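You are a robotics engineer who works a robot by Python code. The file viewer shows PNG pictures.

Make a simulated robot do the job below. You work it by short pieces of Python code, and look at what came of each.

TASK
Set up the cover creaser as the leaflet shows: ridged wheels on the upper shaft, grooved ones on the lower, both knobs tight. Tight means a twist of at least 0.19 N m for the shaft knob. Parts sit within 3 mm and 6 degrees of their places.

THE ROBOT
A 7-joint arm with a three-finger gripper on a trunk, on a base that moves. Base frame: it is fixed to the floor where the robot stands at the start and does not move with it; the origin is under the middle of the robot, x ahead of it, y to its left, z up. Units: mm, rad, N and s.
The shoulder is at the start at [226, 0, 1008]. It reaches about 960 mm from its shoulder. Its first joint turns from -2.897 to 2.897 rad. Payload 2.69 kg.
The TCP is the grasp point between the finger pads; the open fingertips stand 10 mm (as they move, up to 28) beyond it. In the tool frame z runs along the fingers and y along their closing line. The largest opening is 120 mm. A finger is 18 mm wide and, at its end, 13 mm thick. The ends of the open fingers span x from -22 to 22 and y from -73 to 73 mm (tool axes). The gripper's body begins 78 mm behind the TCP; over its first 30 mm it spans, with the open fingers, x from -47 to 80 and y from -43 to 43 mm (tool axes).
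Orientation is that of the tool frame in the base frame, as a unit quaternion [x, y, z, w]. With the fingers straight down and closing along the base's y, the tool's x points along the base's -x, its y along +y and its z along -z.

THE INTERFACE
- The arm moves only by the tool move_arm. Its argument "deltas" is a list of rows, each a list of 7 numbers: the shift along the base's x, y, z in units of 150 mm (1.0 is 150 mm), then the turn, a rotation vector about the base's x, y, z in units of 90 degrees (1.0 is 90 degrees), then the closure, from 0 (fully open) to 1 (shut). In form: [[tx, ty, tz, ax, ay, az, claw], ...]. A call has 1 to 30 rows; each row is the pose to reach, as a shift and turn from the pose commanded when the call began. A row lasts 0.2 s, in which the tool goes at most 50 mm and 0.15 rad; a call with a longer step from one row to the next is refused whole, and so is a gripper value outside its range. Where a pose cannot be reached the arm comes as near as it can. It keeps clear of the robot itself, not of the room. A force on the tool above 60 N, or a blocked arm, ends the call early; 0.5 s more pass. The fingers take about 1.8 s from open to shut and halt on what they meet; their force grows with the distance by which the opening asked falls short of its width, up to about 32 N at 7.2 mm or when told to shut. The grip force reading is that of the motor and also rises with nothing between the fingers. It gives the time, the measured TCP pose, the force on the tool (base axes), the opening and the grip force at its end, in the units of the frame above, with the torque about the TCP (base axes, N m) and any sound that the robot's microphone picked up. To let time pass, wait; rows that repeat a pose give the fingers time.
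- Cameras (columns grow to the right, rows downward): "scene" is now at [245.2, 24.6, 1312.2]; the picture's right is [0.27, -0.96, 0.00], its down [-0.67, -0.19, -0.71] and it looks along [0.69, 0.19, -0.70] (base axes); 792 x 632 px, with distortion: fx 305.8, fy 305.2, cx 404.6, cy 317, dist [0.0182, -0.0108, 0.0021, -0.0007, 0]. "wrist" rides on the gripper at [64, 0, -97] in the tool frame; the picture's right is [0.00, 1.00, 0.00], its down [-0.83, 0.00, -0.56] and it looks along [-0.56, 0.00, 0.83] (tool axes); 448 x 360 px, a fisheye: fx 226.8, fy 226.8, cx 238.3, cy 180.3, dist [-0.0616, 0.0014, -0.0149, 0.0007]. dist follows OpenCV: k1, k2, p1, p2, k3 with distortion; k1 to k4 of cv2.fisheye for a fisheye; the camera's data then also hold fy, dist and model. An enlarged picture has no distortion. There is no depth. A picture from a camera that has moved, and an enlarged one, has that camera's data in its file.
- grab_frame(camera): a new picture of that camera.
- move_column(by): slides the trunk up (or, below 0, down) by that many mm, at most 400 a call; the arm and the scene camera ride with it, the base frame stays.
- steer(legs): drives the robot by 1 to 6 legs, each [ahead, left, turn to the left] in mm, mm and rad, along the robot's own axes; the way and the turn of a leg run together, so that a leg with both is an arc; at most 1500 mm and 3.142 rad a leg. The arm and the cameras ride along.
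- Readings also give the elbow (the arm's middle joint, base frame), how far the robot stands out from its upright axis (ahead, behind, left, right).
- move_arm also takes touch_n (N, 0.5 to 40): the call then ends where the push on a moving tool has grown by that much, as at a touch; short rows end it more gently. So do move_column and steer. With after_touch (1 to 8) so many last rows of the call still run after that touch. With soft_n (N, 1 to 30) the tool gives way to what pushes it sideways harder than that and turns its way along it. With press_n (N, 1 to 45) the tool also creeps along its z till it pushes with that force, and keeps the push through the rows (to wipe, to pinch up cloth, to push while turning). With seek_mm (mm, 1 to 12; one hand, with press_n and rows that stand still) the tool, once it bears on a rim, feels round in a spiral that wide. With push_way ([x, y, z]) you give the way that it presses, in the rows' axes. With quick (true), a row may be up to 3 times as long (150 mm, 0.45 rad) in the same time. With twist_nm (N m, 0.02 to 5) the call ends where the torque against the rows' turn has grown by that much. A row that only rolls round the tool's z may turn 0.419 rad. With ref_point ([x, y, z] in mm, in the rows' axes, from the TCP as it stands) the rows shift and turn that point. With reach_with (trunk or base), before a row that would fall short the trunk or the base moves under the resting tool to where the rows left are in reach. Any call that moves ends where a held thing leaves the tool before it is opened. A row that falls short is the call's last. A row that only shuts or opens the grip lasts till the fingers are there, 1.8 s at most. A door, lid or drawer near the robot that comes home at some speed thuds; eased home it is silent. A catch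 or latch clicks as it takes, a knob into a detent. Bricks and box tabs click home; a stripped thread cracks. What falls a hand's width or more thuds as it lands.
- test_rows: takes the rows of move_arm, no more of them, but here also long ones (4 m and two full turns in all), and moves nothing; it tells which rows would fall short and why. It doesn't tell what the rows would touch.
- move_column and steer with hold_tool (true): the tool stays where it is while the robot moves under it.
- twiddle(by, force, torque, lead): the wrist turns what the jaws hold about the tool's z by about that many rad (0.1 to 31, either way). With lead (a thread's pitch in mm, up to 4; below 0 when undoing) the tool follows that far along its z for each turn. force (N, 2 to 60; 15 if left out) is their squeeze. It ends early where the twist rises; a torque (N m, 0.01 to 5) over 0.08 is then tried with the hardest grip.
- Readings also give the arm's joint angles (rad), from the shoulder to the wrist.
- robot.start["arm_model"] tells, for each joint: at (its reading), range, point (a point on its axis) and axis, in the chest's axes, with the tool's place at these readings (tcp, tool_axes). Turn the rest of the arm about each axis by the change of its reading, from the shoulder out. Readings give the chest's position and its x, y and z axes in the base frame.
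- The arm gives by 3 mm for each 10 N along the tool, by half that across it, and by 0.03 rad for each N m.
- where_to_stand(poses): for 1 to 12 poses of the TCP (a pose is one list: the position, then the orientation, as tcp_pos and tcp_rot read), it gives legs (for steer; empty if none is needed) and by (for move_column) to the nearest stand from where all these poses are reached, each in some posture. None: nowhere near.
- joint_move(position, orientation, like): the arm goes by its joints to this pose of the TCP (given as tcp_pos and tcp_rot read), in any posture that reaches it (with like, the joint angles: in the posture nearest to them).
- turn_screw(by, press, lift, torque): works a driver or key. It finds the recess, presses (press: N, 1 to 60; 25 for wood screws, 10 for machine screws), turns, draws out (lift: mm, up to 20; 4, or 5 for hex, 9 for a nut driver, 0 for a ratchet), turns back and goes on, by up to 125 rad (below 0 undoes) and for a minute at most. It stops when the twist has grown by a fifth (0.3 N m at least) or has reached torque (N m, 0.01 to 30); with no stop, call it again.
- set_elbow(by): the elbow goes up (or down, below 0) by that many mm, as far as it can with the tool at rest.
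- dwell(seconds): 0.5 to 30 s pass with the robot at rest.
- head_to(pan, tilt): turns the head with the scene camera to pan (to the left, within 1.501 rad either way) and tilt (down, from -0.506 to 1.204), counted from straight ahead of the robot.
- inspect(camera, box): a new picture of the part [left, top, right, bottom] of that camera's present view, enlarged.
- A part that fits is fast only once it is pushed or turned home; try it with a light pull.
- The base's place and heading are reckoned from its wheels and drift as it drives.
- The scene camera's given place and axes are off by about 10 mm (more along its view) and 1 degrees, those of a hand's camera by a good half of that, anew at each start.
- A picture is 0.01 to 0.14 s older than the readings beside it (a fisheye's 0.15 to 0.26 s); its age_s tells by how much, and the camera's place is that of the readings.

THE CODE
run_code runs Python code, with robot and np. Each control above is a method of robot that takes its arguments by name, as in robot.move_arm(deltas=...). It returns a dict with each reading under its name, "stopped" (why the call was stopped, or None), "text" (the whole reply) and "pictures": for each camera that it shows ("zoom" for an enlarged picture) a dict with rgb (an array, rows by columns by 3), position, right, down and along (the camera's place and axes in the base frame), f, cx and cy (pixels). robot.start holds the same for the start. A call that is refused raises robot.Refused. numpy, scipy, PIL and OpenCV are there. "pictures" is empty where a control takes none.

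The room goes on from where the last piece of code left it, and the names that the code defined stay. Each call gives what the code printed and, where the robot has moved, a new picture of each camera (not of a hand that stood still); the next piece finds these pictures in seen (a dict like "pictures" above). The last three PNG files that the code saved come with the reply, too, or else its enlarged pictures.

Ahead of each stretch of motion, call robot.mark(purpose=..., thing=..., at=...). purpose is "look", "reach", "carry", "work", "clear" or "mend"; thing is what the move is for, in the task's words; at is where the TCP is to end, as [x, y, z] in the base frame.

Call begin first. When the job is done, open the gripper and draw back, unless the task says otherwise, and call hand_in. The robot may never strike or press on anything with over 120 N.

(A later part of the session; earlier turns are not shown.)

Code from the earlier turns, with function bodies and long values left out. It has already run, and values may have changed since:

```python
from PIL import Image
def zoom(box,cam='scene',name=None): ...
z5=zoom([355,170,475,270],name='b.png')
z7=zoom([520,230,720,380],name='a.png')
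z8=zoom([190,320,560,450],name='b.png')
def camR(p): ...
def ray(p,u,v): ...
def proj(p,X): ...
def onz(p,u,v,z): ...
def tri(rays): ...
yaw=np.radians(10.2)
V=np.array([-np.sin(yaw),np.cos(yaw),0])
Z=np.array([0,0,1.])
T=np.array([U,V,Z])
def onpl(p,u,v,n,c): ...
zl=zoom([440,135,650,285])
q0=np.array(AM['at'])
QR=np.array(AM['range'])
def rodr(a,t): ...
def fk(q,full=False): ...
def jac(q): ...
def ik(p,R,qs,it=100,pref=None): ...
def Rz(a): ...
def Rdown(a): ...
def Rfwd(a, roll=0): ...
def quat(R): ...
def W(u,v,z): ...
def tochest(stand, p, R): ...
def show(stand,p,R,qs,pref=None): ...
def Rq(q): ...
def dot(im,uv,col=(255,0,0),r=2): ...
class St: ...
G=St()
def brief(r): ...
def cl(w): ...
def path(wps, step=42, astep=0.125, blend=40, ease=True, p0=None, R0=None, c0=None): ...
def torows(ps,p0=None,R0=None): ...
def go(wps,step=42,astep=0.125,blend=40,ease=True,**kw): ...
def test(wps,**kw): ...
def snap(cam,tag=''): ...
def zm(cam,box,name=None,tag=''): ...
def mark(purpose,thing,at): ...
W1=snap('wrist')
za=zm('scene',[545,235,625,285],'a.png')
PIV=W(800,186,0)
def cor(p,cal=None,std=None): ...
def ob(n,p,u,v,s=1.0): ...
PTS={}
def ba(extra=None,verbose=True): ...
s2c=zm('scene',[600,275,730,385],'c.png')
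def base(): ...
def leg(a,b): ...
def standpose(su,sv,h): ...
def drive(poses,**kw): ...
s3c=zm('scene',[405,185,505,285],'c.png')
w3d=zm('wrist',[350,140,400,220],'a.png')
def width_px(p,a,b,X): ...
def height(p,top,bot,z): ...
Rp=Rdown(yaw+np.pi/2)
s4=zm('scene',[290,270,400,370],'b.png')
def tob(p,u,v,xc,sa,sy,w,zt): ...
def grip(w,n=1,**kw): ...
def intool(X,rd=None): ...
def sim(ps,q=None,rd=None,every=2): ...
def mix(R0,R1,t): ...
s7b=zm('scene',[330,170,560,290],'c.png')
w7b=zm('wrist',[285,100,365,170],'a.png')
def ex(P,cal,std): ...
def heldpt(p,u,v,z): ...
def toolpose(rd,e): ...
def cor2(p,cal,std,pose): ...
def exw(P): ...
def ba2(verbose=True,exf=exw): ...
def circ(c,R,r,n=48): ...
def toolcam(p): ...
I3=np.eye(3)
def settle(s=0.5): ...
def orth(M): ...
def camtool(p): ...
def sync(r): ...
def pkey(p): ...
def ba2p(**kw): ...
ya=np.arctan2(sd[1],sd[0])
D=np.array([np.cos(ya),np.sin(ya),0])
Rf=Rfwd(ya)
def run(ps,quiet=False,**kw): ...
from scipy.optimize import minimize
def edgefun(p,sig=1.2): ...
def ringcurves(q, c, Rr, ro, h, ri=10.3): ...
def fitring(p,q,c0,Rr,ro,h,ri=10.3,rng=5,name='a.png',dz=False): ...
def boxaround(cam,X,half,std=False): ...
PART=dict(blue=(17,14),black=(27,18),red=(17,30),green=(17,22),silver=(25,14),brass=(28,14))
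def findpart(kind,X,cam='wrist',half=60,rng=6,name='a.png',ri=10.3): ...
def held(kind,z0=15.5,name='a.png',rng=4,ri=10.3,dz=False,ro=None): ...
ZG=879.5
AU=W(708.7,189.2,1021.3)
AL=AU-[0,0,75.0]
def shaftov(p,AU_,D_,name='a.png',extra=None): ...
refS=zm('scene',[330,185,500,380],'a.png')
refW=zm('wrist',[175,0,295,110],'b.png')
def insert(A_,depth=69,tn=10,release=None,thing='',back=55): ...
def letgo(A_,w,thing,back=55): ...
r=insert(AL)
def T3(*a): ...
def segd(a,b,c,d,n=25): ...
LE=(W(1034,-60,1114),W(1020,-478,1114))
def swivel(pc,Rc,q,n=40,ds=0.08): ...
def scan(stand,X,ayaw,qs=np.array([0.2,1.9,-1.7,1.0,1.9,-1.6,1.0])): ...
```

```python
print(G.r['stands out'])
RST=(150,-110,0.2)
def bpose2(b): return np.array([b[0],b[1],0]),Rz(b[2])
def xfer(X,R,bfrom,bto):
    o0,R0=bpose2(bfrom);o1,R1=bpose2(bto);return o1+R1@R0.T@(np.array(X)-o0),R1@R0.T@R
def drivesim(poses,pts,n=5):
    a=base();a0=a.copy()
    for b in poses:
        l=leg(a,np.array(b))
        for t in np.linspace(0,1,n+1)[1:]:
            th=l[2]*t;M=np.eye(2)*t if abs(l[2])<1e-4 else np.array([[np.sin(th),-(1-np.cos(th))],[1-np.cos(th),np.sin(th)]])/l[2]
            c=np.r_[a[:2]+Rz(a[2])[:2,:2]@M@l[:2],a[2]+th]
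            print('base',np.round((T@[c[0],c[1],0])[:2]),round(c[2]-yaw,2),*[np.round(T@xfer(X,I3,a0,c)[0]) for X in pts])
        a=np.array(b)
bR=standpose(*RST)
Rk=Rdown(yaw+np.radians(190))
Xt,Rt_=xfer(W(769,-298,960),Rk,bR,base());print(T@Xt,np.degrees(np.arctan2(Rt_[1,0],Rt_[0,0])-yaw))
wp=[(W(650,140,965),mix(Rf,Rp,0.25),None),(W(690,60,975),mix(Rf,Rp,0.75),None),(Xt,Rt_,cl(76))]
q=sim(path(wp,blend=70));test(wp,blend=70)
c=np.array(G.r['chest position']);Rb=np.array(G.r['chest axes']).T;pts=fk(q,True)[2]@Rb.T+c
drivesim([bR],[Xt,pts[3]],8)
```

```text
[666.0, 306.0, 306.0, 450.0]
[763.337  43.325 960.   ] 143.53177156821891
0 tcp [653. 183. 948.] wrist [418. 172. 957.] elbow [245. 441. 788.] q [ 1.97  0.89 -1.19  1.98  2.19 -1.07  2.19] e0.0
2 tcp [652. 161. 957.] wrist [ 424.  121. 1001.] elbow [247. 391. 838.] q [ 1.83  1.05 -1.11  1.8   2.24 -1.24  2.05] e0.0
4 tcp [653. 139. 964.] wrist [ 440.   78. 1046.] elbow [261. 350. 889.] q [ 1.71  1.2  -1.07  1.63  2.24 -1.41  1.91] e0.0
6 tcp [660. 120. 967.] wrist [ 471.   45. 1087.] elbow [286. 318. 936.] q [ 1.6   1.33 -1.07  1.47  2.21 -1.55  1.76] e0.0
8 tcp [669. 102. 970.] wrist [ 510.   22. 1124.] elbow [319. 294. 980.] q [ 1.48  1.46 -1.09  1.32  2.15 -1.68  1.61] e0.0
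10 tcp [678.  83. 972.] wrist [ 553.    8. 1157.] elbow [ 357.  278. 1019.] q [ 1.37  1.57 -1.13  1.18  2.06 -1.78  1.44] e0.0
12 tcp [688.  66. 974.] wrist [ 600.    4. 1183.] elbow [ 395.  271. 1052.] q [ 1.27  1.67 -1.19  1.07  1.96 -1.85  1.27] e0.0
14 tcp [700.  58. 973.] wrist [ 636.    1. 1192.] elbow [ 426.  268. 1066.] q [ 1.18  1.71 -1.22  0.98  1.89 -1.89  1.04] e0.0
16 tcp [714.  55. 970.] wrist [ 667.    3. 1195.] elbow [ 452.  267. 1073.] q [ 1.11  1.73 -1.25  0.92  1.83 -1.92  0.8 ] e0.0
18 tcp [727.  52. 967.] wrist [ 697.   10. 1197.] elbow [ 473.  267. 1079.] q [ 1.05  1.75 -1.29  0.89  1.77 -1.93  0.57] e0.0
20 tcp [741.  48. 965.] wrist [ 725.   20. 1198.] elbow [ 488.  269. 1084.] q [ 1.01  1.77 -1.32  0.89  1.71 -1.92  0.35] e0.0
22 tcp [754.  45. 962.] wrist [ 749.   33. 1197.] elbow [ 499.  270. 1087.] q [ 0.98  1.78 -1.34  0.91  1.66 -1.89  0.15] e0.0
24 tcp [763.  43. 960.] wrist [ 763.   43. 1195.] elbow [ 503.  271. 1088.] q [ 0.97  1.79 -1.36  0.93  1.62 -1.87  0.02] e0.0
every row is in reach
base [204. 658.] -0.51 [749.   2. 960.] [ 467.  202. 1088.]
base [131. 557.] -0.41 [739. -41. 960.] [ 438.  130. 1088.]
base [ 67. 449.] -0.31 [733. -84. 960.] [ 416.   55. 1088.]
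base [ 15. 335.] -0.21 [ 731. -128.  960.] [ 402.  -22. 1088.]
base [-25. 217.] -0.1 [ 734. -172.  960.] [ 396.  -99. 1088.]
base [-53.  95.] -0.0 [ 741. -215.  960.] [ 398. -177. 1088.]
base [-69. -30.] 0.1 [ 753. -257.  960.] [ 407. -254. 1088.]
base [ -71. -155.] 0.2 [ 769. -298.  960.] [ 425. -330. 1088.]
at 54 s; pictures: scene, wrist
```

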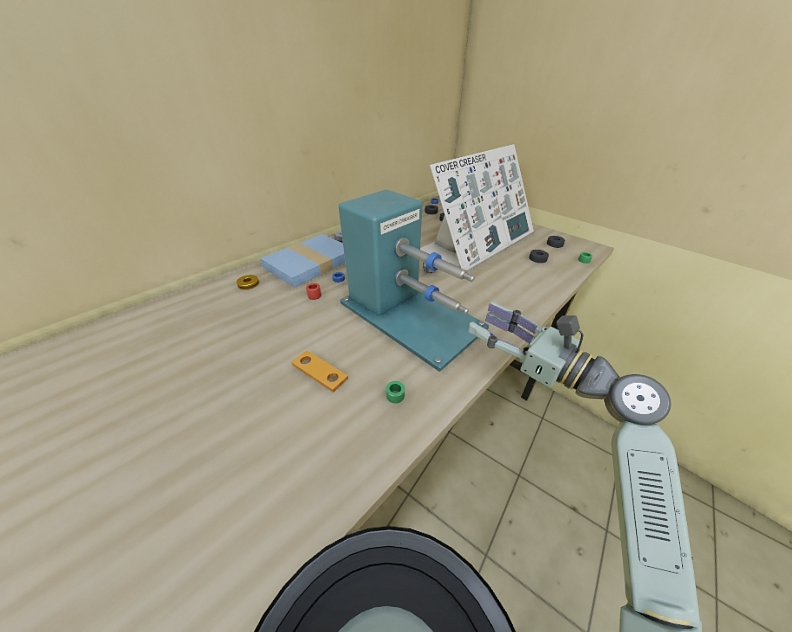

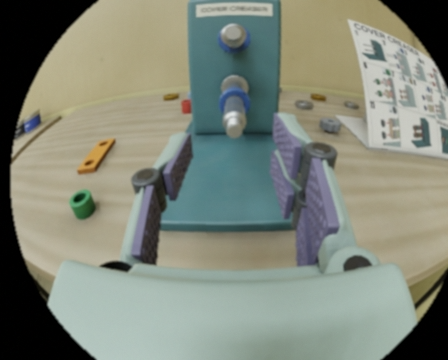

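```python
def sbox(X,lo,hi):
    d=np.maximum(np.array(lo)-X,X-np.array(hi));return np.linalg.norm(np.maximum(d,0),axis=1)+np.minimum(d.max(1),0)
OFF=np.zeros(3)  # odometry frame -> map frame correction (dx,dy,dyaw about PIV)
def tomap(X): return (np.atleast_2d(X)-PIV)@Rz(OFF[2]).T+PIV+[OFF[0],OFF[1],0]
def frommap(X): return (np.array(X,float)-PIV-[OFF[0],OFF[1],0])@Rz(OFF[2])+PIV
AU0=AU.copy();D0=D.copy();ya0=ya;CR=np.array([D0,np.cross(Z,D0),Z])
LO=W(878,-267,852);lv=W(883.6-873,419,0);lv/=np.linalg.norm(lv);lu=np.cross(lv,Z);ls=lu*0.5+Z*0.866;LR=np.array([ls,lv,np.cross(ls,lv)])
def dists(X):
    X=tomap(X);t=X@T.T;c=(X-AU0)@CR.T;l=(X-LO)@LR.T;l2=(X-LO)@np.array([lu,lv,Z]).T;o={}
    o['table']=sbox(t,(612,-560,818),(1370,930,850));o['wall']=np.minimum(t[:,1]+650,1375-t[:,0])
    o['housing']=sbox(c,(180,-70,-171),(290,70,80));o['foot']=sbox(c,(-10,-91,-171),(303,91,-154))
    for n,dz in (('shaftU',0),('shaftL',-75)):
        rr=np.hypot(c[:,1],c[:,2]-dz);P2=np.stack([c[:,0],rr,0*rr],1)
        o[n]=np.minimum(sbox(P2,(0,-9,-99),(180,10,99)),sbox(P2,(SFREE,-9,-99),(180,28,99)))
    o['leaflet']=np.minimum(sbox(l,(0,-211,-4),(303,211,4)),sbox(l2,(0,-211,-5),(192,211,6)))
    o['leaflet']=np.minimum(o['leaflet'],sbox(l2,(130,-110,0),(165,110,200)))
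    o['box']=sbox(t,(1158,107,850),(1330,328,882))
    return o
SFREE=60
def bodypts(p,R,pts,axs,w):
    S={}
    f=[[x,s*(w/2+7),z] for x in (-15,0,15) for s in (-1,1) for z in (21,8,-5)];S['fingers']=(p+np.array(f)@R.T,7)
    f=[[x,s*y,z] for x in (-13,13) for s in (-1,1) for y,z in ((w/2+10,-18),(w/4+20,-45),(32,-68))];S['knuckles']=(p+np.array(f)@R.T,11)
    f=[[x,y,z] for x in (-42,0,42) for y in (-40,0,40) for z in (-83,-110,-135)];S['body']=(p+np.array(f)@R.T,6)
    f=[[x,y,z] for x,z in ((66,-100),(85,-115),(70,-125)) for y in (-10,10)];S['camera']=(p+np.array(f)@R.T,16)
    S['wrist']=(np.array([p+R@[0,0,z] for z in (-160,-190)]+[pts[5]+axs[5]*s for s in (-25,0,25)]),45)
    S['forearm']=(np.array([pts[5]+(pts[4]-pts[5])*t for t in np.linspace(0.15,1.35,10)]),48)
    S['elbow']=(np.array([pts[3]+axs[3]*s for s in (-25,25)]),62)
    S['upper']=(np.array([pts[1]+(pts[2]-pts[1])*t for t in np.linspace(0,3,8)]),62)
    return S
def clear(q,c,Rb,w,skip=()):
    p,R,pts,axs=fk(q,True);S=bodypts(c+Rb@p,Rb@R,pts@Rb.T+c,axs@Rb.T,w);out={}
    for n,(X,r_) in S.items():
        for k,d in dists(X).items(): out[(n,k)]=d.min()-r_
    return out
def chest(b,z): return np.array([b[0],b[1],z])+Rz(b[2])@[126.3,-3,0],Rz(b[2])
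def check(ps,q=None,b=None,cz=None,lim=35,show=False):
    q=np.array(G.r['joint angles']) if q is None else q
    c,Rb=(np.array(G.r['chest position']),np.array(G.r['chest axes']).T) if b is None else chest(b,cz or G.r['chest position'][2])
    worst={};qs=[];em=0
    for i,(p,R,cw) in enumerate(ps):
        q,e=ik(Rb.T@(p-c),Rb.T@R,q);qs.append(q);em=max(em,e)
        for k,d in clear(q,c,Rb,120*(1-cw)).items():
            if d<worst.get(k,(lim,))[0]: worst[k]=(round(d),i)
        if show and (i%3==0): print(i,np.round(T@p),'elbow',np.round(T@(c+Rb@fk(q,True)[2][3])),np.round(q,2))
    qs=np.array(qs);print('rows',len(ps),'err %.1f'%em,'limit room',np.round(np.minimum(qs-QR[:,0],QR[:,1]-qs).min(0),2),'end q',np.round(q,2),'elbow',np.round(T@(c+Rb@fk(q,True)[2][3])));print('  near:',worst)
    return q
def checkdrive(poses,q=None,w=None,a=None,cz=None,lim=45):
    q=np.array(G.r['joint angles']) if q is None else q;a=base() if a is None else a;worst={};w=w or 120*(1-G.claw);um=-1e9;vm=1e9
    for j,b in enumerate(poses):
        l=leg(a,np.array(b))
        for t in np.linspace(0,1,21):
            th=l[2]*t;M=np.eye(2)*t if abs(l[2])<1e-4 else np.array([[np.sin(th),-(1-np.cos(th))],[1-np.cos(th),np.sin(th)]])/l[2]
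            bb=np.r_[a[:2]+Rz(a[2])[:2,:2]@M@l[:2],a[2]+th];c,Rb=chest(bb,cz or G.r['chest position'][2]);tb=T@tomap([bb[0],bb[1],0])[0];um=max(um,tb[0]);vm=min(vm,tb[1])
            for k,d in clear(q,c,Rb,w).items():
                if d<worst.get(k,(lim,))[0]: worst[k]=(round(d),round(j+t,2))
        a=np.array(b)
    print('  drive near:',worst,'base u max %.0f v min %.0f'%(um,vm))
wp=[(W(648,130,965),mix(Rf,Rp,0.25),None),(W(690,50,975),mix(Rf,Rp,0.75),None),(Xt,Rt_,cl(76))]
q=check(path(wp,blend=70));checkdrive([bR],q,76)
```

```text
rows 25 err 0.0 limit room [0.89 0.38 1.2  0.59 0.61 0.08 0.81] end q [ 0.97  1.79 -1.36  0.93  1.63 -1.87  0.02] elbow [ 503.  271. 1089.]
  near: {('fingers', 'shaftL'): (33, 0)}
  drive near: {} base u max 288 v min -155
at 54 s; pictures: none, as the robot has not moved
```

```python
mark('reach','black roller',W(769,-298,ZG))
r=go(wp,blend=70)
r=drive([bR]);settle()
c=findpart('black',PTS['blk2'],rng=20,half=70)
```

```text
t 59.0 stop: None tcp [741.83, 177.27, 958.6] uvz [761.498  43.102 958.6  ] F [-0.7, -0.6, -0.1] Tq [0.05, -0.01, -0.02] w 75.5 ff 0.0
   q [0.981, 1.813, -1.415, 0.942, 1.682, -1.834, 0.024] elbow [ 499.204  270.575 1099.2  ] base [150.6, 790.4, -0.433] chest z 1003.8
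   > joints allow a turn about the tool's z of: [2.967, -2.967]
legs [[-171.872 -987.307    0.811]]
t 67.2 stop: None tcp [801.04, -186.46, 960.62] uvz [ 755.361 -325.365  960.62 ] F [0.6, -0.1, -0.4] Tq [-0.02, 0.01, -0.01] w 75.5 ff 0.1
   q [0.981, 1.813, -1.415, 0.941, 1.682, -1.836, 0.026] elbow [ 407.902 -355.451 1094.6  ] base [-52.1, -187.1, 0.365] chest z 1004.8
   > cut short: leg 1
black at [ 769.784 -299.466  868.   ] shift [ 0.27  -0.247  0.   ]
at 68 s; pictures: scene, wrist, a.png
```

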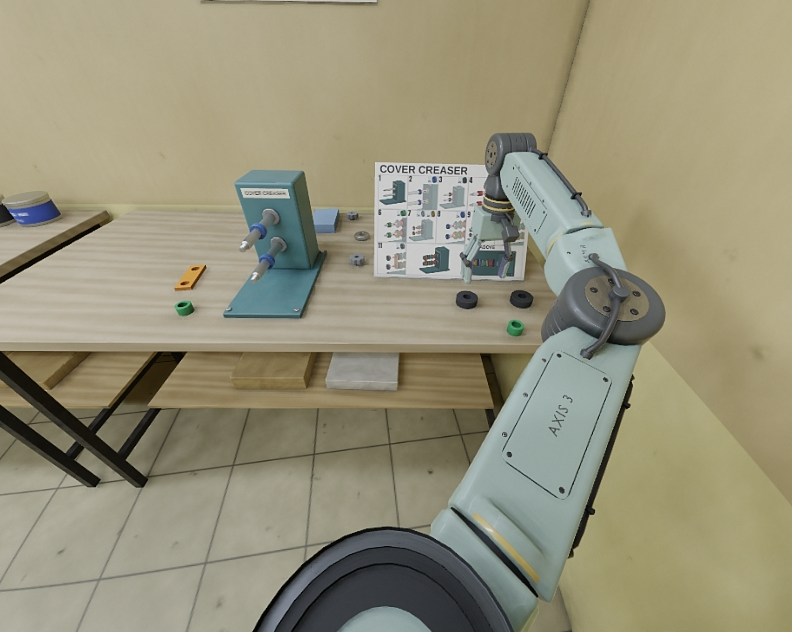

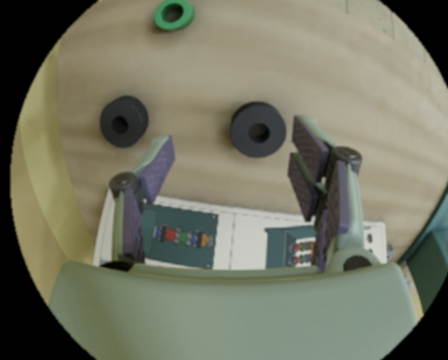

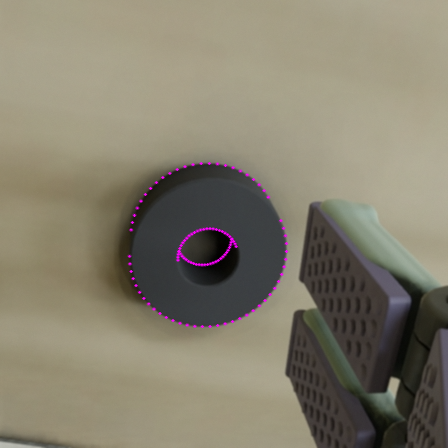

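```python
print(r['text']);print(bR)
s11=zm('scene',[215,160,335,325],'a.png')
s11b=zm('scene',[230,200,310,290],'b.png');shaftov(s11b,AU,D,'b.png')
s11c=zm('scene',[100,330,560,632],'c.png')
```

```text
time: 67.2
tcp_pos: [799.8, -187.7, 959.8]
tcp_rot: [-0.168, 0.986, 0.0, 0.0]
ft_force: [0.6, -0.1, -0.4]
ft_torque: [-0.02, 0.01, -0.01]
width: 75.5
finger_force: 0.1
joint angles: [0.981, 1.813, -1.415, 0.941, 1.682, -1.836, 0.026]
elbow: [464.4, -277.6, 1094.6]
trunk travel left (down, up): [-581.0, 32.0]
robot x, y, heading: [-52.1, -187.1, 0.365]
stands out: [842.0, 306.0, 306.0, 365.0]
chest position: [65.6, -142.3, 1004.8]
chest axes: [[0.9331, 0.3597, 0.0001], [-0.3597, 0.9331, -0.0002], [-0.0002, 0.0002, 1.0]]
head pan, tilt: [-0.201, 0.7]
cut short: leg 1
[ -42.935 -165.112    0.378]
at 68 s; pictures: a.png, b.png, c.png
```

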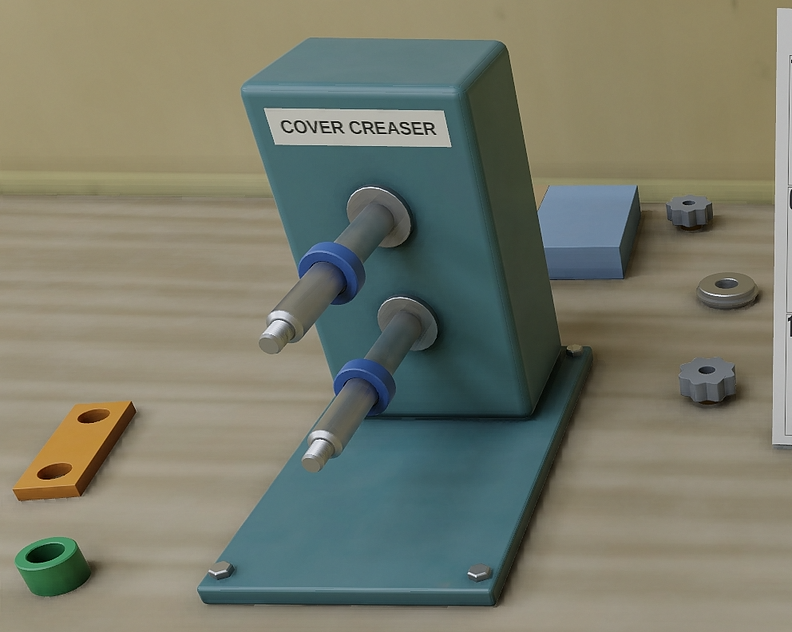

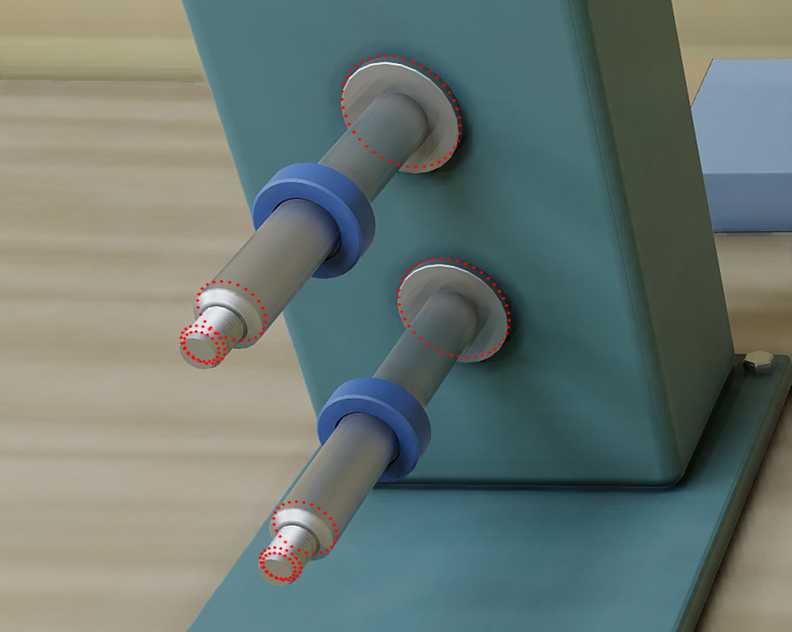

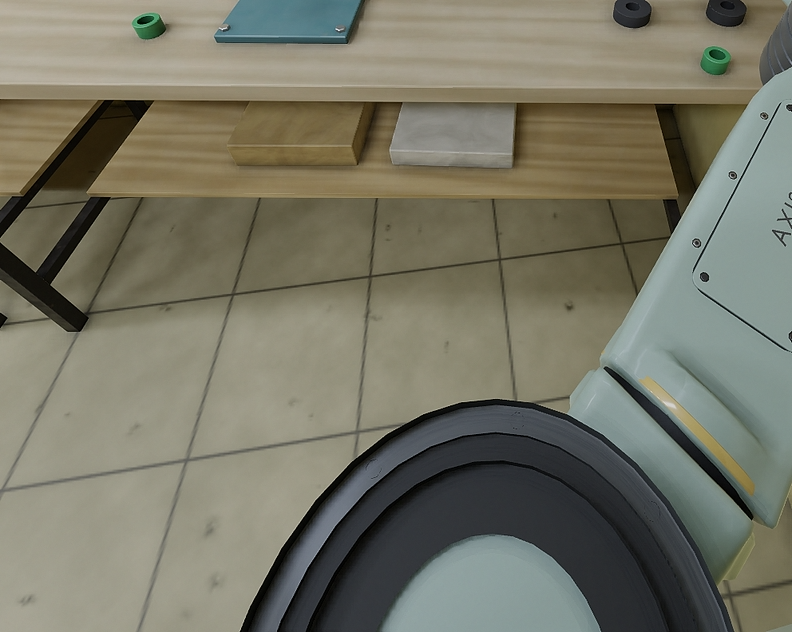

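```python
print('shelf',T@onpl(cor(s11c,None,False),87,194,V,880),T@onpl(cor(s11c,None,False),678,198,V,-520))
def credges(q,o,R,studs=(0,-75),lab=True):
    # o,R: creaser frame (origin upper tip; columns: along shaft, left, up)
    out=[]
    def seg(a,b,n,w):
        X=o+(np.linspace(0.06,0.94,n)[:,None]*(np.array(b,float)-a)+a)@R.T;uv=proj(q,X);t=uv[-1]-uv[0];t/=np.linalg.norm(t);out.append((uv,np.tile([t[1],-t[0]],(n,1)),w))
    if lab:
        x=LAB[0];y=LAB[1];z1,z0=LAB[2:]
        seg((x,y,z1),(x,-y,z1),24,1);seg((x,y,z0),(x,-y,z0),24,1);seg((x,y,z0),(x,y,z1),12,1);seg((x,-y,z0),(x,-y,z1),12,1)
    cl_=R.T@(q['position']-o)
    for dz in studs:
        v=cl_-[0,0,dz];d=np.hypot(v[1],v[2]);a0=np.arctan2(v[2],v[1])
        for r_,x0,x1,n in ((5.9,2,17,8),(9.7,24,32,5)):
            if d>r_*2:
                for s in (1,-1):
                    a=a0+s*np.arccos(r_/d);seg((x0,r_*np.cos(a),dz+r_*np.sin(a)),(x1,r_*np.cos(a),dz+r_*np.sin(a)),n,1)
        Rr=np.array([R[:,1],R[:,2],R[:,0]]).T;cc=o+R@[1.1,0,dz];X=circ(cc,Rr,5.9,28);m=np.einsum('ij,ij->i',X-cc,q['position']-X)<0
        uv=proj(q,X);t=np.roll(uv,-1,0)-np.roll(uv,1,0);nr=np.stack([t[:,1],-t[:,0]],1);nr/=np.linalg.norm(nr,axis=1)[:,None];out.append((uv[m],nr[m],1.3))
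    return out
LAB=np.array([180.6,54.8,66.2,44.0])
def fitcr(p,A0,y0,rng=18,dz=False,name='a.png',studs=(0,-75),fixyaw=False):
    q=cor(p,None,False);f1=edgefun(p,3.0);f2=edgefun(p,1.1)
    def pose(x): R=Rz(y0+x[2]/180);return A0+Rz(y0)@[x[0],x[1],x[3] if dz else 0],R
    def sc(x,f,st,pr=0.0): return -sum(w*f(uv,nr).sum() for uv,nr,w in credges(q,*pose(x),studs=st) if len(uv))+pr*x[2]**2
    x=np.zeros(4)
    if rng>2:
        g=np.arange(-rng,rng+.1,1.5);b_=min((sc([a,b,0,0],f1,()),a,b) for a in g for b in g);x=np.array([b_[1],b_[2],0,0.])
    if not fixyaw:
        b_=min((sc(x+[a,-c+b,c,0],f2,studs),a,b,c) for a in (-1,0,1) for b in (-.7,0,.7) for c in np.arange(-4,4.1,0.5));x=x+[b_[1],b_[2]-b_[3],b_[3],0]
    s=minimize(sc,x,args=(f2,studs,100 if fixyaw else 0.05),method='Nelder-Mead',options=dict(initial_simplex=x+np.vstack([np.zeros(4),np.eye(4)*0.5]),xatol=.02,fatol=.01));x=s.x
    o,R=pose(x)
    if name:
        im=p['rgb'].copy()
        for uv,nr,w in credges(q,o,R,studs): dot(im,uv,(255,0,0),0.9)
        Image.fromarray(im).save(name)
    print('creaser shift along,left %.1f %.1f dz %.1f yaw %.2f deg score %.0f'%(x[0],x[1],x[3] if dz else 0,np.degrees(x[2]/180),-s.fun))
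    return o,y0+x[2]/180
AUv=AU0-[0,0,0.6]
fitcr(refS,AUv,ya0,name='a.png');fitcr(refS,AUv,ya0,dz=True,name=None)
fitcr(refW,AUv,ya0,rng=0,studs=(0,),name='b.png');fitcr(refW,AUv,ya0,rng=0,studs=(0,),dz=True,name=None)
s11d=zm('scene',[225,175,315,290]);fitcr(s11d,AUv,ya0,name='c.png');fitcr(s11d,AUv,ya0,dz=True,name=None)
```

```text
shelf [864.311 880.    235.247] [ 883.429 -520.     220.4  ]
creaser shift along,left -0.8 0.9 dz 0.0 yaw 0.36 deg score 596
creaser shift along,left -2.3 2.4 dz 1.1 yaw 0.33 deg score 612
creaser shift along,left -1.9 0.1 dz 0.0 yaw 0.23 deg score 414
creaser shift along,left -1.0 0.1 dz 0.2 yaw 0.22 deg score 418
creaser shift along,left -2.9 0.2 dz 0.0 yaw -0.35 deg score 639
creaser shift along,left -1.1 1.0 dz -0.8 yaw -0.35 deg score 656
at 68 s; pictures: a.png, b.png, c.png
```

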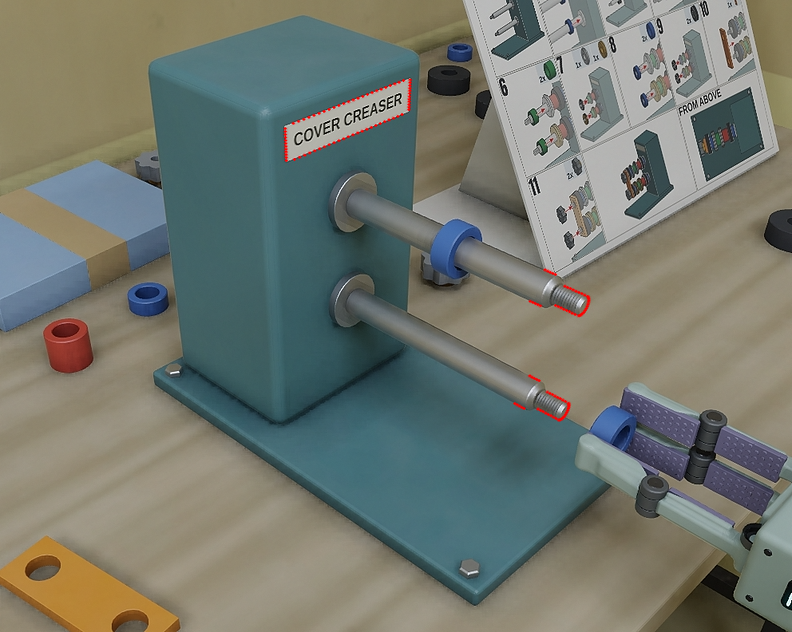

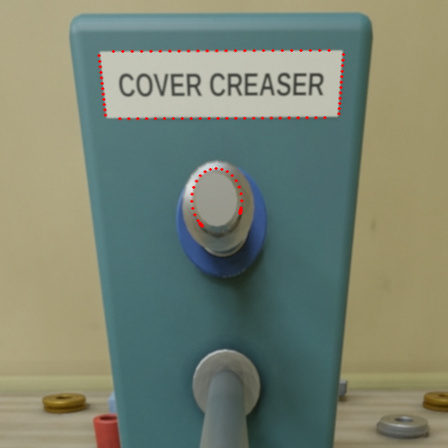

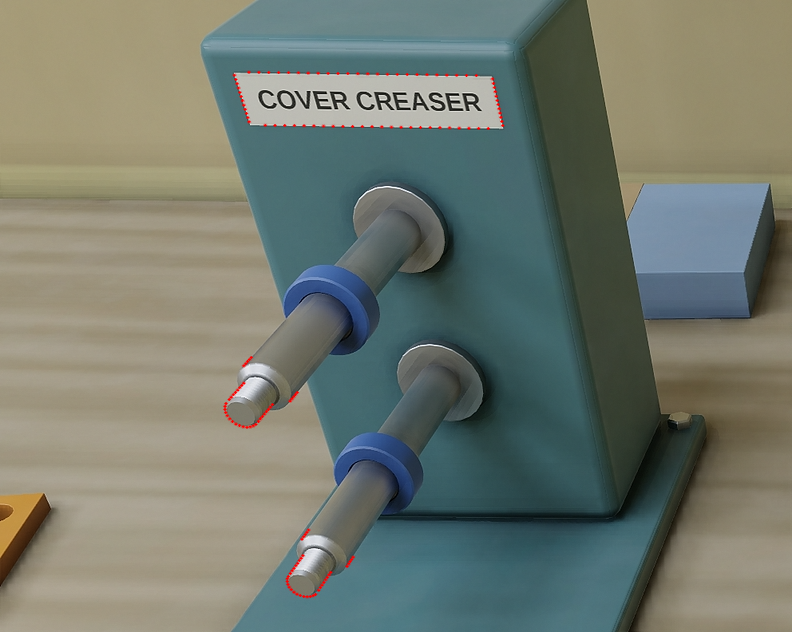

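```python
def setcr(o,y):
    global AU,AL,D,Rf,ya
    AU=np.array([o[0],o[1],AU0[2]]);AL=AU-[0,0,75.];ya=y;D=np.array([np.cos(y),np.sin(y),0]);Rf=Rfwd(y)
    OFF[2]=ya0-y;OFF[:2]=0;OFF[:2]=(AU0-tomap(AU)[0])[:2]
    print('AU',T@AU,'yaw',np.degrees(y),'OFF',OFF)
setcr(AU0+Rz(ya0)@[-2,0.3,0],ya0-np.radians(0.25))
def pick(kind,c,Rg,w,above=22,zg=None,wopen=None):
    zg=ZG if zg is None else zg;h=PART[kind][1]
    r=go([([c[0],c[1],zg+h+above-14],Rg,None if wopen is None else cl(wopen)),([c[0],c[1],zg],Rg,None)],step=22,blend=14,quiet=True)
    print('down F',r['ft_force'],r['stopped'],'err',T@(G.meas-[c[0],c[1],zg]))
    r=grip(w);return r
Rk=Rdown(yaw+np.radians(215))
check(path([([c[0],c[1],905],Rk,None),([c[0],c[1],ZG],Rk,None)]))
r=pick('black',c,Rk,42)
hc=held('black',z0=11.5)
```

```text
AU [ 706.697  189.476 1021.3  ] yaw 10.644440122393513 OFF [1.963 0.487 0.004]
rows 6 err 0.0 limit room [1.89 0.36 1.11 0.91 1.19 0.18 2.64] end q [ 0.96  1.7  -1.46  1.02  1.62 -1.73 -0.35] elbow [ 418. -357. 1055.]
  near: {('fingers', 'table'): (1, 5)}
down F [-0.1, 0.6, 0.8] None err [-1.934  0.943 -1.375]
t 70.3 stop: None tcp [808.61, -157.93, 878.34] uvz [ 767.863 -298.627  878.34 ] F [-0.2, -0.7, 0.3] Tq [-0.02, -0.02, -0.02] w 53.3 ff 31.3
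   q [0.969, 1.695, -1.452, 1.033, 1.616, -1.737, -0.344] elbow [ 418.547 -356.147 1051.7  ] base [-52.0, -187.2, 0.365] chest z 1005.0
   > mean force: [0.22, -0.58, 0.0]
   > joints allow a turn about the tool's z of: [3.316, -2.618]
held black [-0.601  0.349 11.5  ]
at 70 s; pictures: scene, wrist, a.png
```

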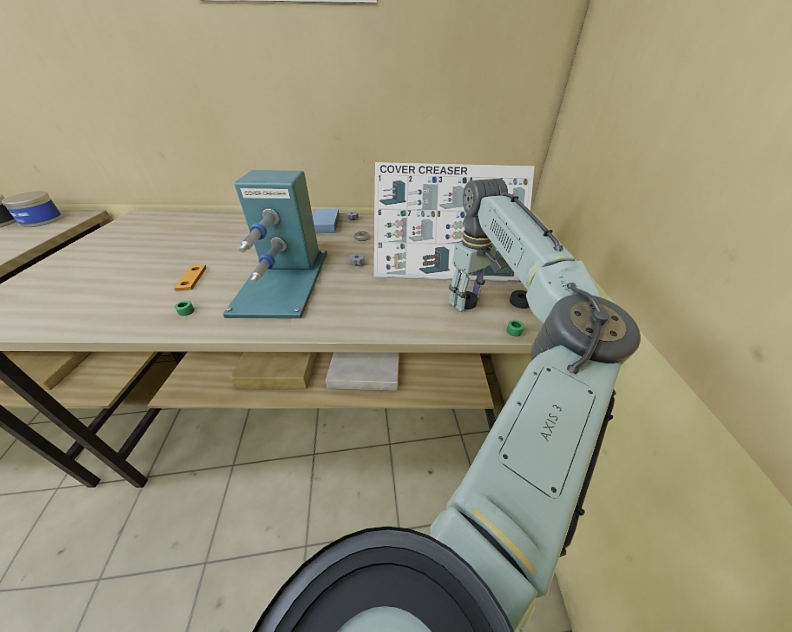

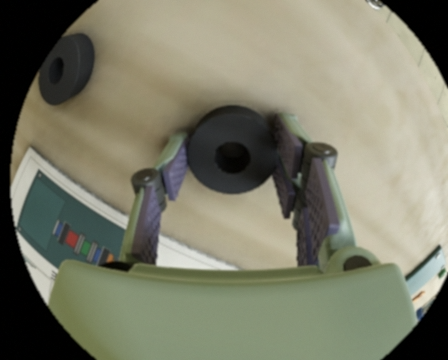

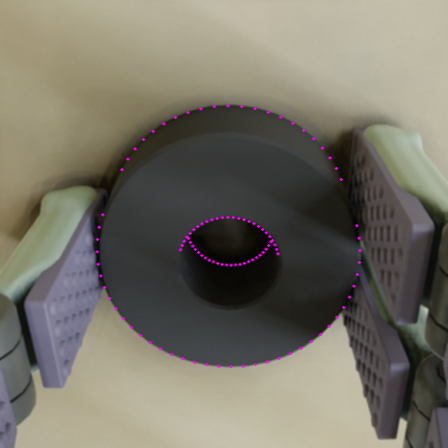

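```python
ZG=880.
def Rd(deg): return Rdown(yaw+np.radians(deg))
wp=[(G.p+[0,0,60],Rd(225),None),(W(700,-130,985),mix(Rd(275),Rf,0.25),None),(W(640,90,1020),mix(Rd(290),Rf,0.85),None),(AU-D*55,Rf,None)]
q=check(path(wp,blend=70),show=True);test(wp,blend=70)
```

```text
0 [ 770. -299.  900.] elbow [ 419. -353. 1064.] [ 0.95  1.72 -1.44  0.99  1.63 -1.76 -0.42]
3 [ 755. -264.  949.] elbow [ 411. -353. 1093.] [ 0.97  1.8  -1.41  1.15  1.63 -1.8  -0.63]
6 [ 734. -213.  963.] elbow [ 402. -358. 1107.] [ 1.    1.84 -1.39  1.41  1.59 -1.77 -0.77]
9 [ 713. -162.  976.] elbow [ 397. -356. 1122.] [ 1.    1.88 -1.37  1.61  1.54 -1.74 -0.92]
12 [ 693. -105.  989.] elbow [ 398. -344. 1141.] [ 0.98  1.94 -1.36  1.82  1.44 -1.69 -1.01]
15 [675. -40. 999.] elbow [ 405. -312. 1170.] [ 0.89  2.03 -1.42  2.02  1.24 -1.66 -0.95]
18 [ 658.   26. 1010.] elbow [ 415. -266. 1196.] [ 0.75  2.13 -1.53  2.16  1.01 -1.67 -0.92]
21 [ 643.   97. 1019.] elbow [ 430. -210. 1203.] [ 0.56  2.16 -1.69  2.22  0.74 -1.72 -0.97]
24 [ 652.  189. 1021.] elbow [ 447. -130. 1193.] [ 0.29  2.15 -1.91  2.08  0.51 -1.73 -1.03]
rows 25 err 0.0 limit room [1.86 0.   0.66 0.35 1.22 0.2  1.97] end q [ 0.29  2.15 -1.91  2.08  0.51 -1.73 -1.03] elbow [ 447. -130. 1193.]
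  near: {('fingers', 'table'): (22, 0), ('fingers', 'shaftU'): (28, 23)}
every row is in reach
at 70 s; pictures: scene, wrist
```

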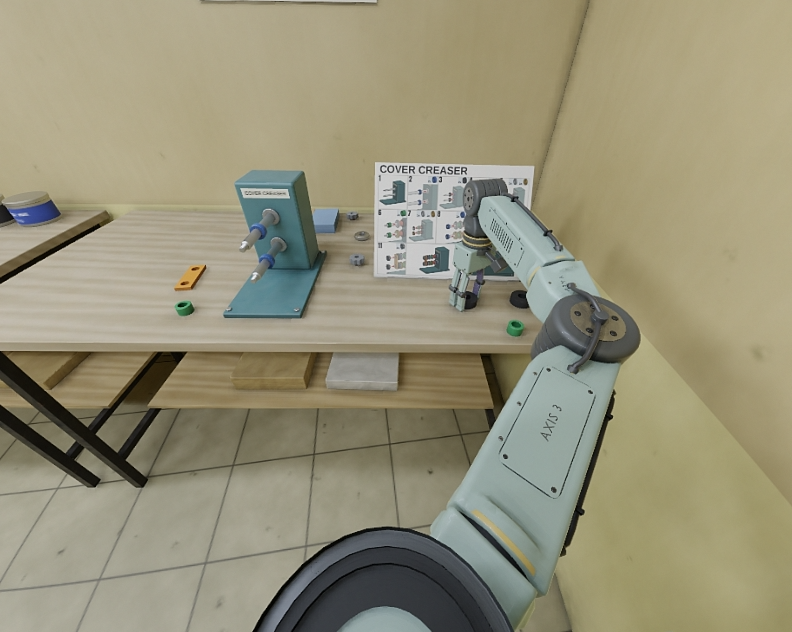

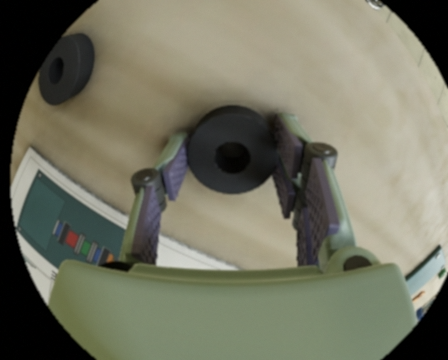

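```python
mark('carry','black roller',AU+D*69)
r=go(wp,blend=70);settle();print('off',Rf.T@(G.p-AU))
w12=zm('wrist',[165,25,300,190]);o,y=fitcr(w12,AU-[0,0,0.6],ya,rng=5,studs=(),fixyaw=True,name='a.png')
shaftov(w12,AU,D,'b.png')
s12=zm('scene',[190,170,315,300]);shaftov(s12,AU,D,'c.png')
```

```text
t 75.8 stop: None tcp [607.12, 301.01, 1023.4] uvz [ 650.829  188.741 1023.4  ] F [-0.9, -0.6, -0.5] Tq [-0.04, -0.01, 0.04] w 52.8 ff 31.9
   q [0.347, 1.977, -1.766, 2.087, 0.374, -1.81, -1.196] elbow [ 471.397 -149.947 1138.2  ] base [-52.0, -187.2, 0.365] chest z 1004.9
   > joints allow a turn about the tool's z of: [5.585, -1.92]
off [  0.312  -0.444 -57.024]
creaser shift along,left 0.6 0.9 dz 0.0 yaw -0.00 deg score 301
at 76 s; pictures: scene, wrist, a.png, b.png, c.png
```

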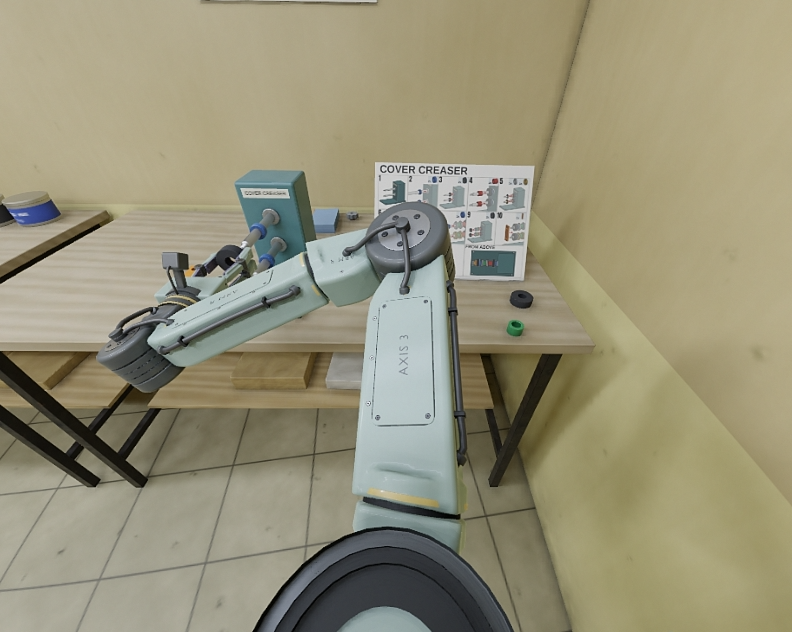

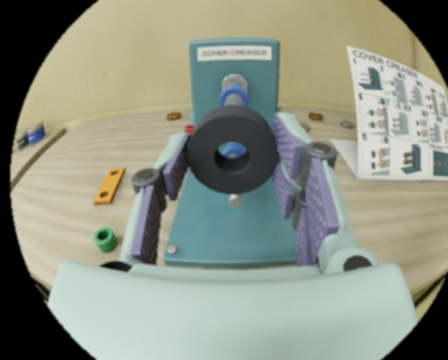

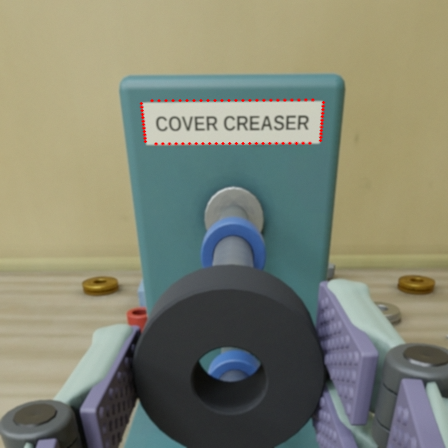

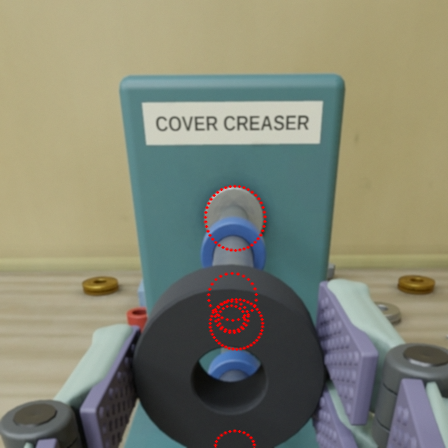

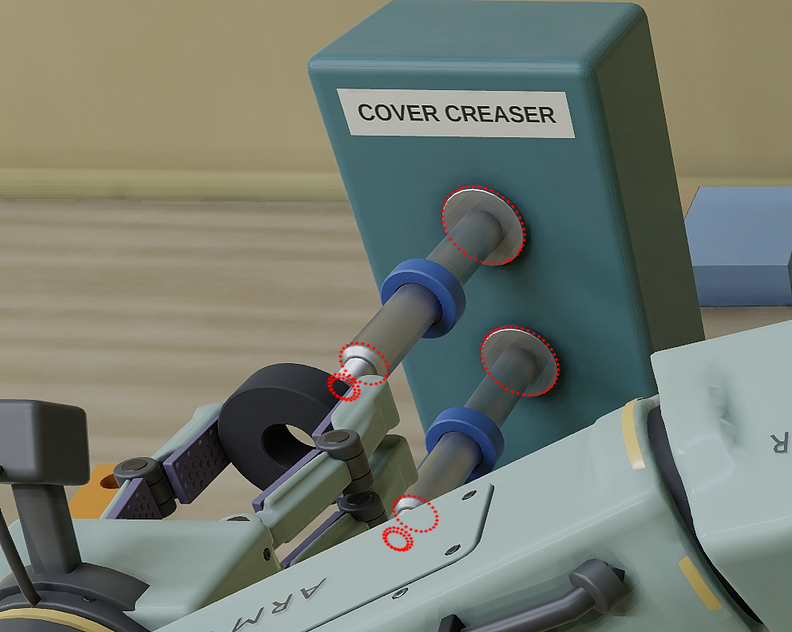

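```python
setcr(AU+Rz(ya)@[0.5,0.6,0],ya)
r=insert(AU,tn=12)
if not r['stopped']: letgo(AU,74,'black roller')
```

```text
AU [ 707.192  190.08  1021.3  ] yaw 10.644440122393513 OFF [ 1.585 -0.197  0.004]
t 81.7 stop: None tcp [732.53, 323.68, 1019.69] uvz [ 778.272  188.845 1019.69 ] F [0.0, 0.5, -0.4] Tq [-0.01, -0.01, 0.01] w 52.8 ff 32.3
   q [0.367, 1.866, -1.792, 1.752, 0.239, -1.503, -1.304] elbow [ 482.092 -158.272 1102.9  ] base [-52.0, -187.2, 0.365] chest z 1005.8
   > joints allow a turn about the tool's z of: [5.585, -1.92]
off [-1.612  1.79  71.068]
t 83.9 stop: None tcp [610.21, 301.95, 1022.13] uvz [ 654.037  189.119 1022.13 ] F [0.7, -0.6, 0.4] Tq [0.01, -0.03, -0.03] w 74.0 ff 0.0
   q [0.36, 1.92, -1.737, 2.082, 0.314, -1.827, -1.248] elbow [ 480.261 -154.895 1121.3  ] base [-52.0, -187.2, 0.365] chest z 1004.2
   > joints allow a turn about the tool's z of: [5.585, -1.92]
at 84 s; pictures: scene, wrist
```

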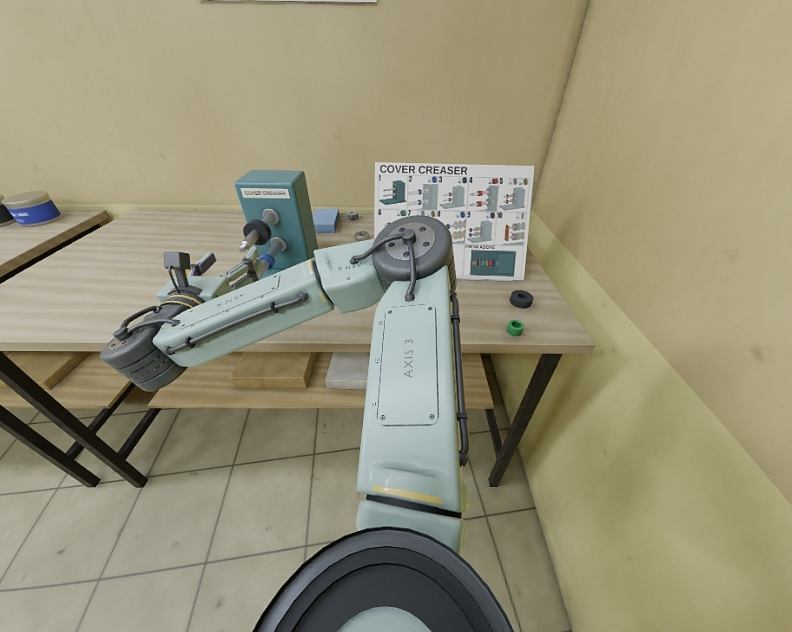

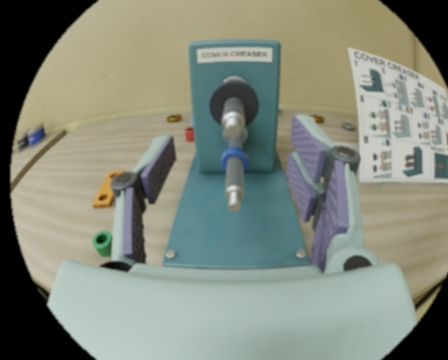

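```python
def M(n): return frommap(PTS[n])
b1=M('blk1');Rk=Rd(275)
bn=base()+np.r_[(T.T@[34,-28,0])[:2],0]
Xt,Rt_=xfer([b1[0],b1[1],925],Rk,bn,base())
wp=[(W(640,80,1020),mix(Rd(290),Rf,0.85),None),(W(680,-170,985),mix(Rd(280),Rf,0.25),None),(Xt,Rt_,cl(76))]
q=check(path(wp,blend=70));test(wp,blend=70)
q=check(path([([b1[0],b1[1],ZG],Rk,None),([b1[0],b1[1],ZG+50],Rk,None),(W(700,-170,975),mix(Rd(280),Rf,0.25),None),(W(640,80,955),mix(Rd(290),Rf,0.85),None),(AL-D*55,Rf,None),(AL+D*69,Rf,None)],p0=np.array([b1[0],b1[1],925]),R0=Rk),q=q,b=bn)
mark('reach','black roller',[b1[0],b1[1],ZG])
r=go(wp,blend=70)
r=drive([bn]);settle()
c=findpart('black',b1,rng=10,half=70)
```

```text
rows 20 err 0.0 limit room [1.76 0.25 0.87 0.31 1.57 0.   1.34] end q [ 1.02  1.61 -1.09  0.88  1.28 -1.96 -1.66] elbow [ 402. -378. 1033.]
  near: {('fingers', 'shaftU'): (31, 0)}
every row is in reach
rows 26 err 0.0 limit room [1.77 0.26 0.56 0.28 1.56 0.   1.37] end q [ 0.2   1.88 -2.    1.76  0.27 -1.6  -1.1 ] elbow [ 520. -138. 1101.]
  near: {('fingers', 'table'): (19, 1), ('fingers', 'shaftL'): (9, 25), ('knuckles', 'shaftL'): (12, 25), ('body', 'shaftU'): (21, 25), ('body', 'shaftL'): (8, 25), ('camera', 'shaftU'): (15, 25), ('body', 'foot'): (31, 25)}
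t 88.4 stop: None tcp [800.69, -275.92, 923.93] uvz [ 739.174 -413.349  923.93 ] F [0.1, -0.7, -0.1] Tq [-0.02, 0.01, 0.0] w 75.0 ff 0.0
   q [1.07, 1.728, -1.361, 0.876, 1.559, -1.829, -1.642] elbow [ 390.602 -383.836 1064.7  ] base [-52.0, -187.2, 0.365] chest z 1003.9
   > joints allow a turn about the tool's z of: [4.538, -1.222]
legs [[ 28.203 -33.832   0.   ]]
t 89.6 stop: None tcp [838.88, -296.5, 924.11] uvz [ 773.116 -440.367  924.11 ] F [-1.4, -1.0, -0.4] Tq [-0.01, 0.01, -0.02] w 75.0 ff 0.1
   q [1.072, 1.73, -1.361, 0.883, 1.555, -1.827, -1.639] elbow [ 424.739 -411.519 1067.7  ] base [-13.9, -208.5, 0.374] chest z 1004.9
black at [ 774.79  -439.277  868.   ] shift [1.768 0.495 0.   ]
at 90 s; pictures: scene, wrist, a.png
```

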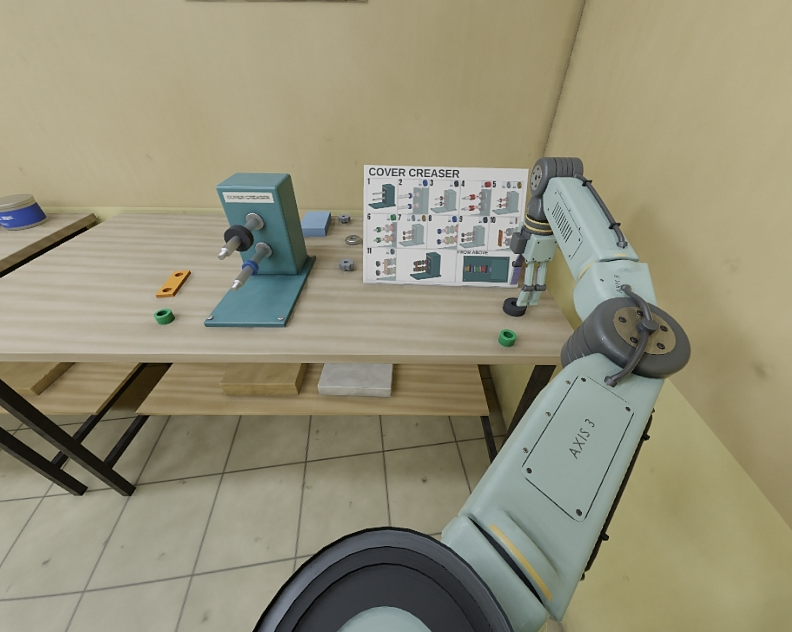

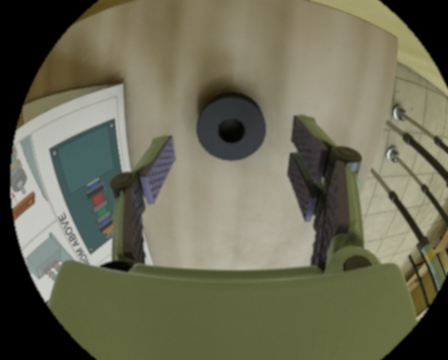

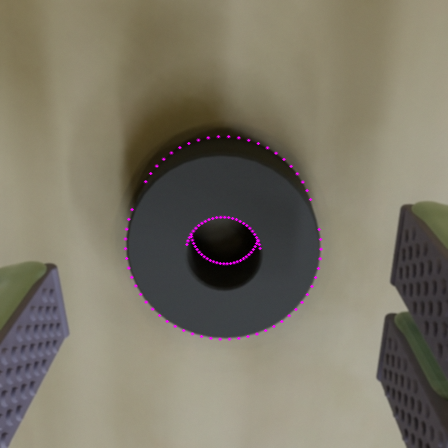

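```python
wl=zm('wrist',[365,90,448,300],'a.png');wl2=zm('wrist',[385,200,448,310],'b.png')
def reloc(name='c.png',rng=15,keepyaw=0.5):
    X=np.array([AU,AL,AU+D*180+[0,0,66]]);p=dict(robot.grab_frame(camera='scene')['pictures']['scene']);p.update(cam='scene',stand=G.stand)
    uv=proj(cor(p,None,False),X);lo=uv.min(0)-[32,18];hi=uv.max(0)+[32,18]
    p=zm('scene',[int(max(0,lo[0])),int(max(0,lo[1])),int(min(792,hi[0])),int(min(632,hi[1]))])
    o,y=fitcr(p,AU-[0,0,0.6],ya,rng=rng,name=name);return o,y
o,y=reloc()
r=pick('black',c,Rk,42)
hc=held('black',z0=G.meas[2]-868,name=None)
```

```text
creaser shift along,left -1.0 -0.8 dz 0.0 yaw -0.13 deg score 661
down F [-0.3, -0.1, -0.5] None err [-0.03  -0.338 -0.258]
t 92.2 stop: None tcp [840.44, -295.67, 879.75] uvz [ 774.799 -439.826  879.75 ] F [0.1, -0.1, 0.6] Tq [-0.02, -0.02, -0.01] w 52.9 ff 32.3
   q [1.086, 1.655, -1.37, 0.927, 1.52, -1.785, -1.62] elbow [ 420.592 -418.19  1040.3  ] base [-13.7, -208.6, 0.374] chest z 1004.9
   > mean force: [-0.11, -0.06, 0.11]
   > joints allow a turn about the tool's z of: [4.538, -1.396]
held black [-0.02  -0.079 11.745]
at 92 s; pictures: scene, wrist, a.png, b.png, c.png
```

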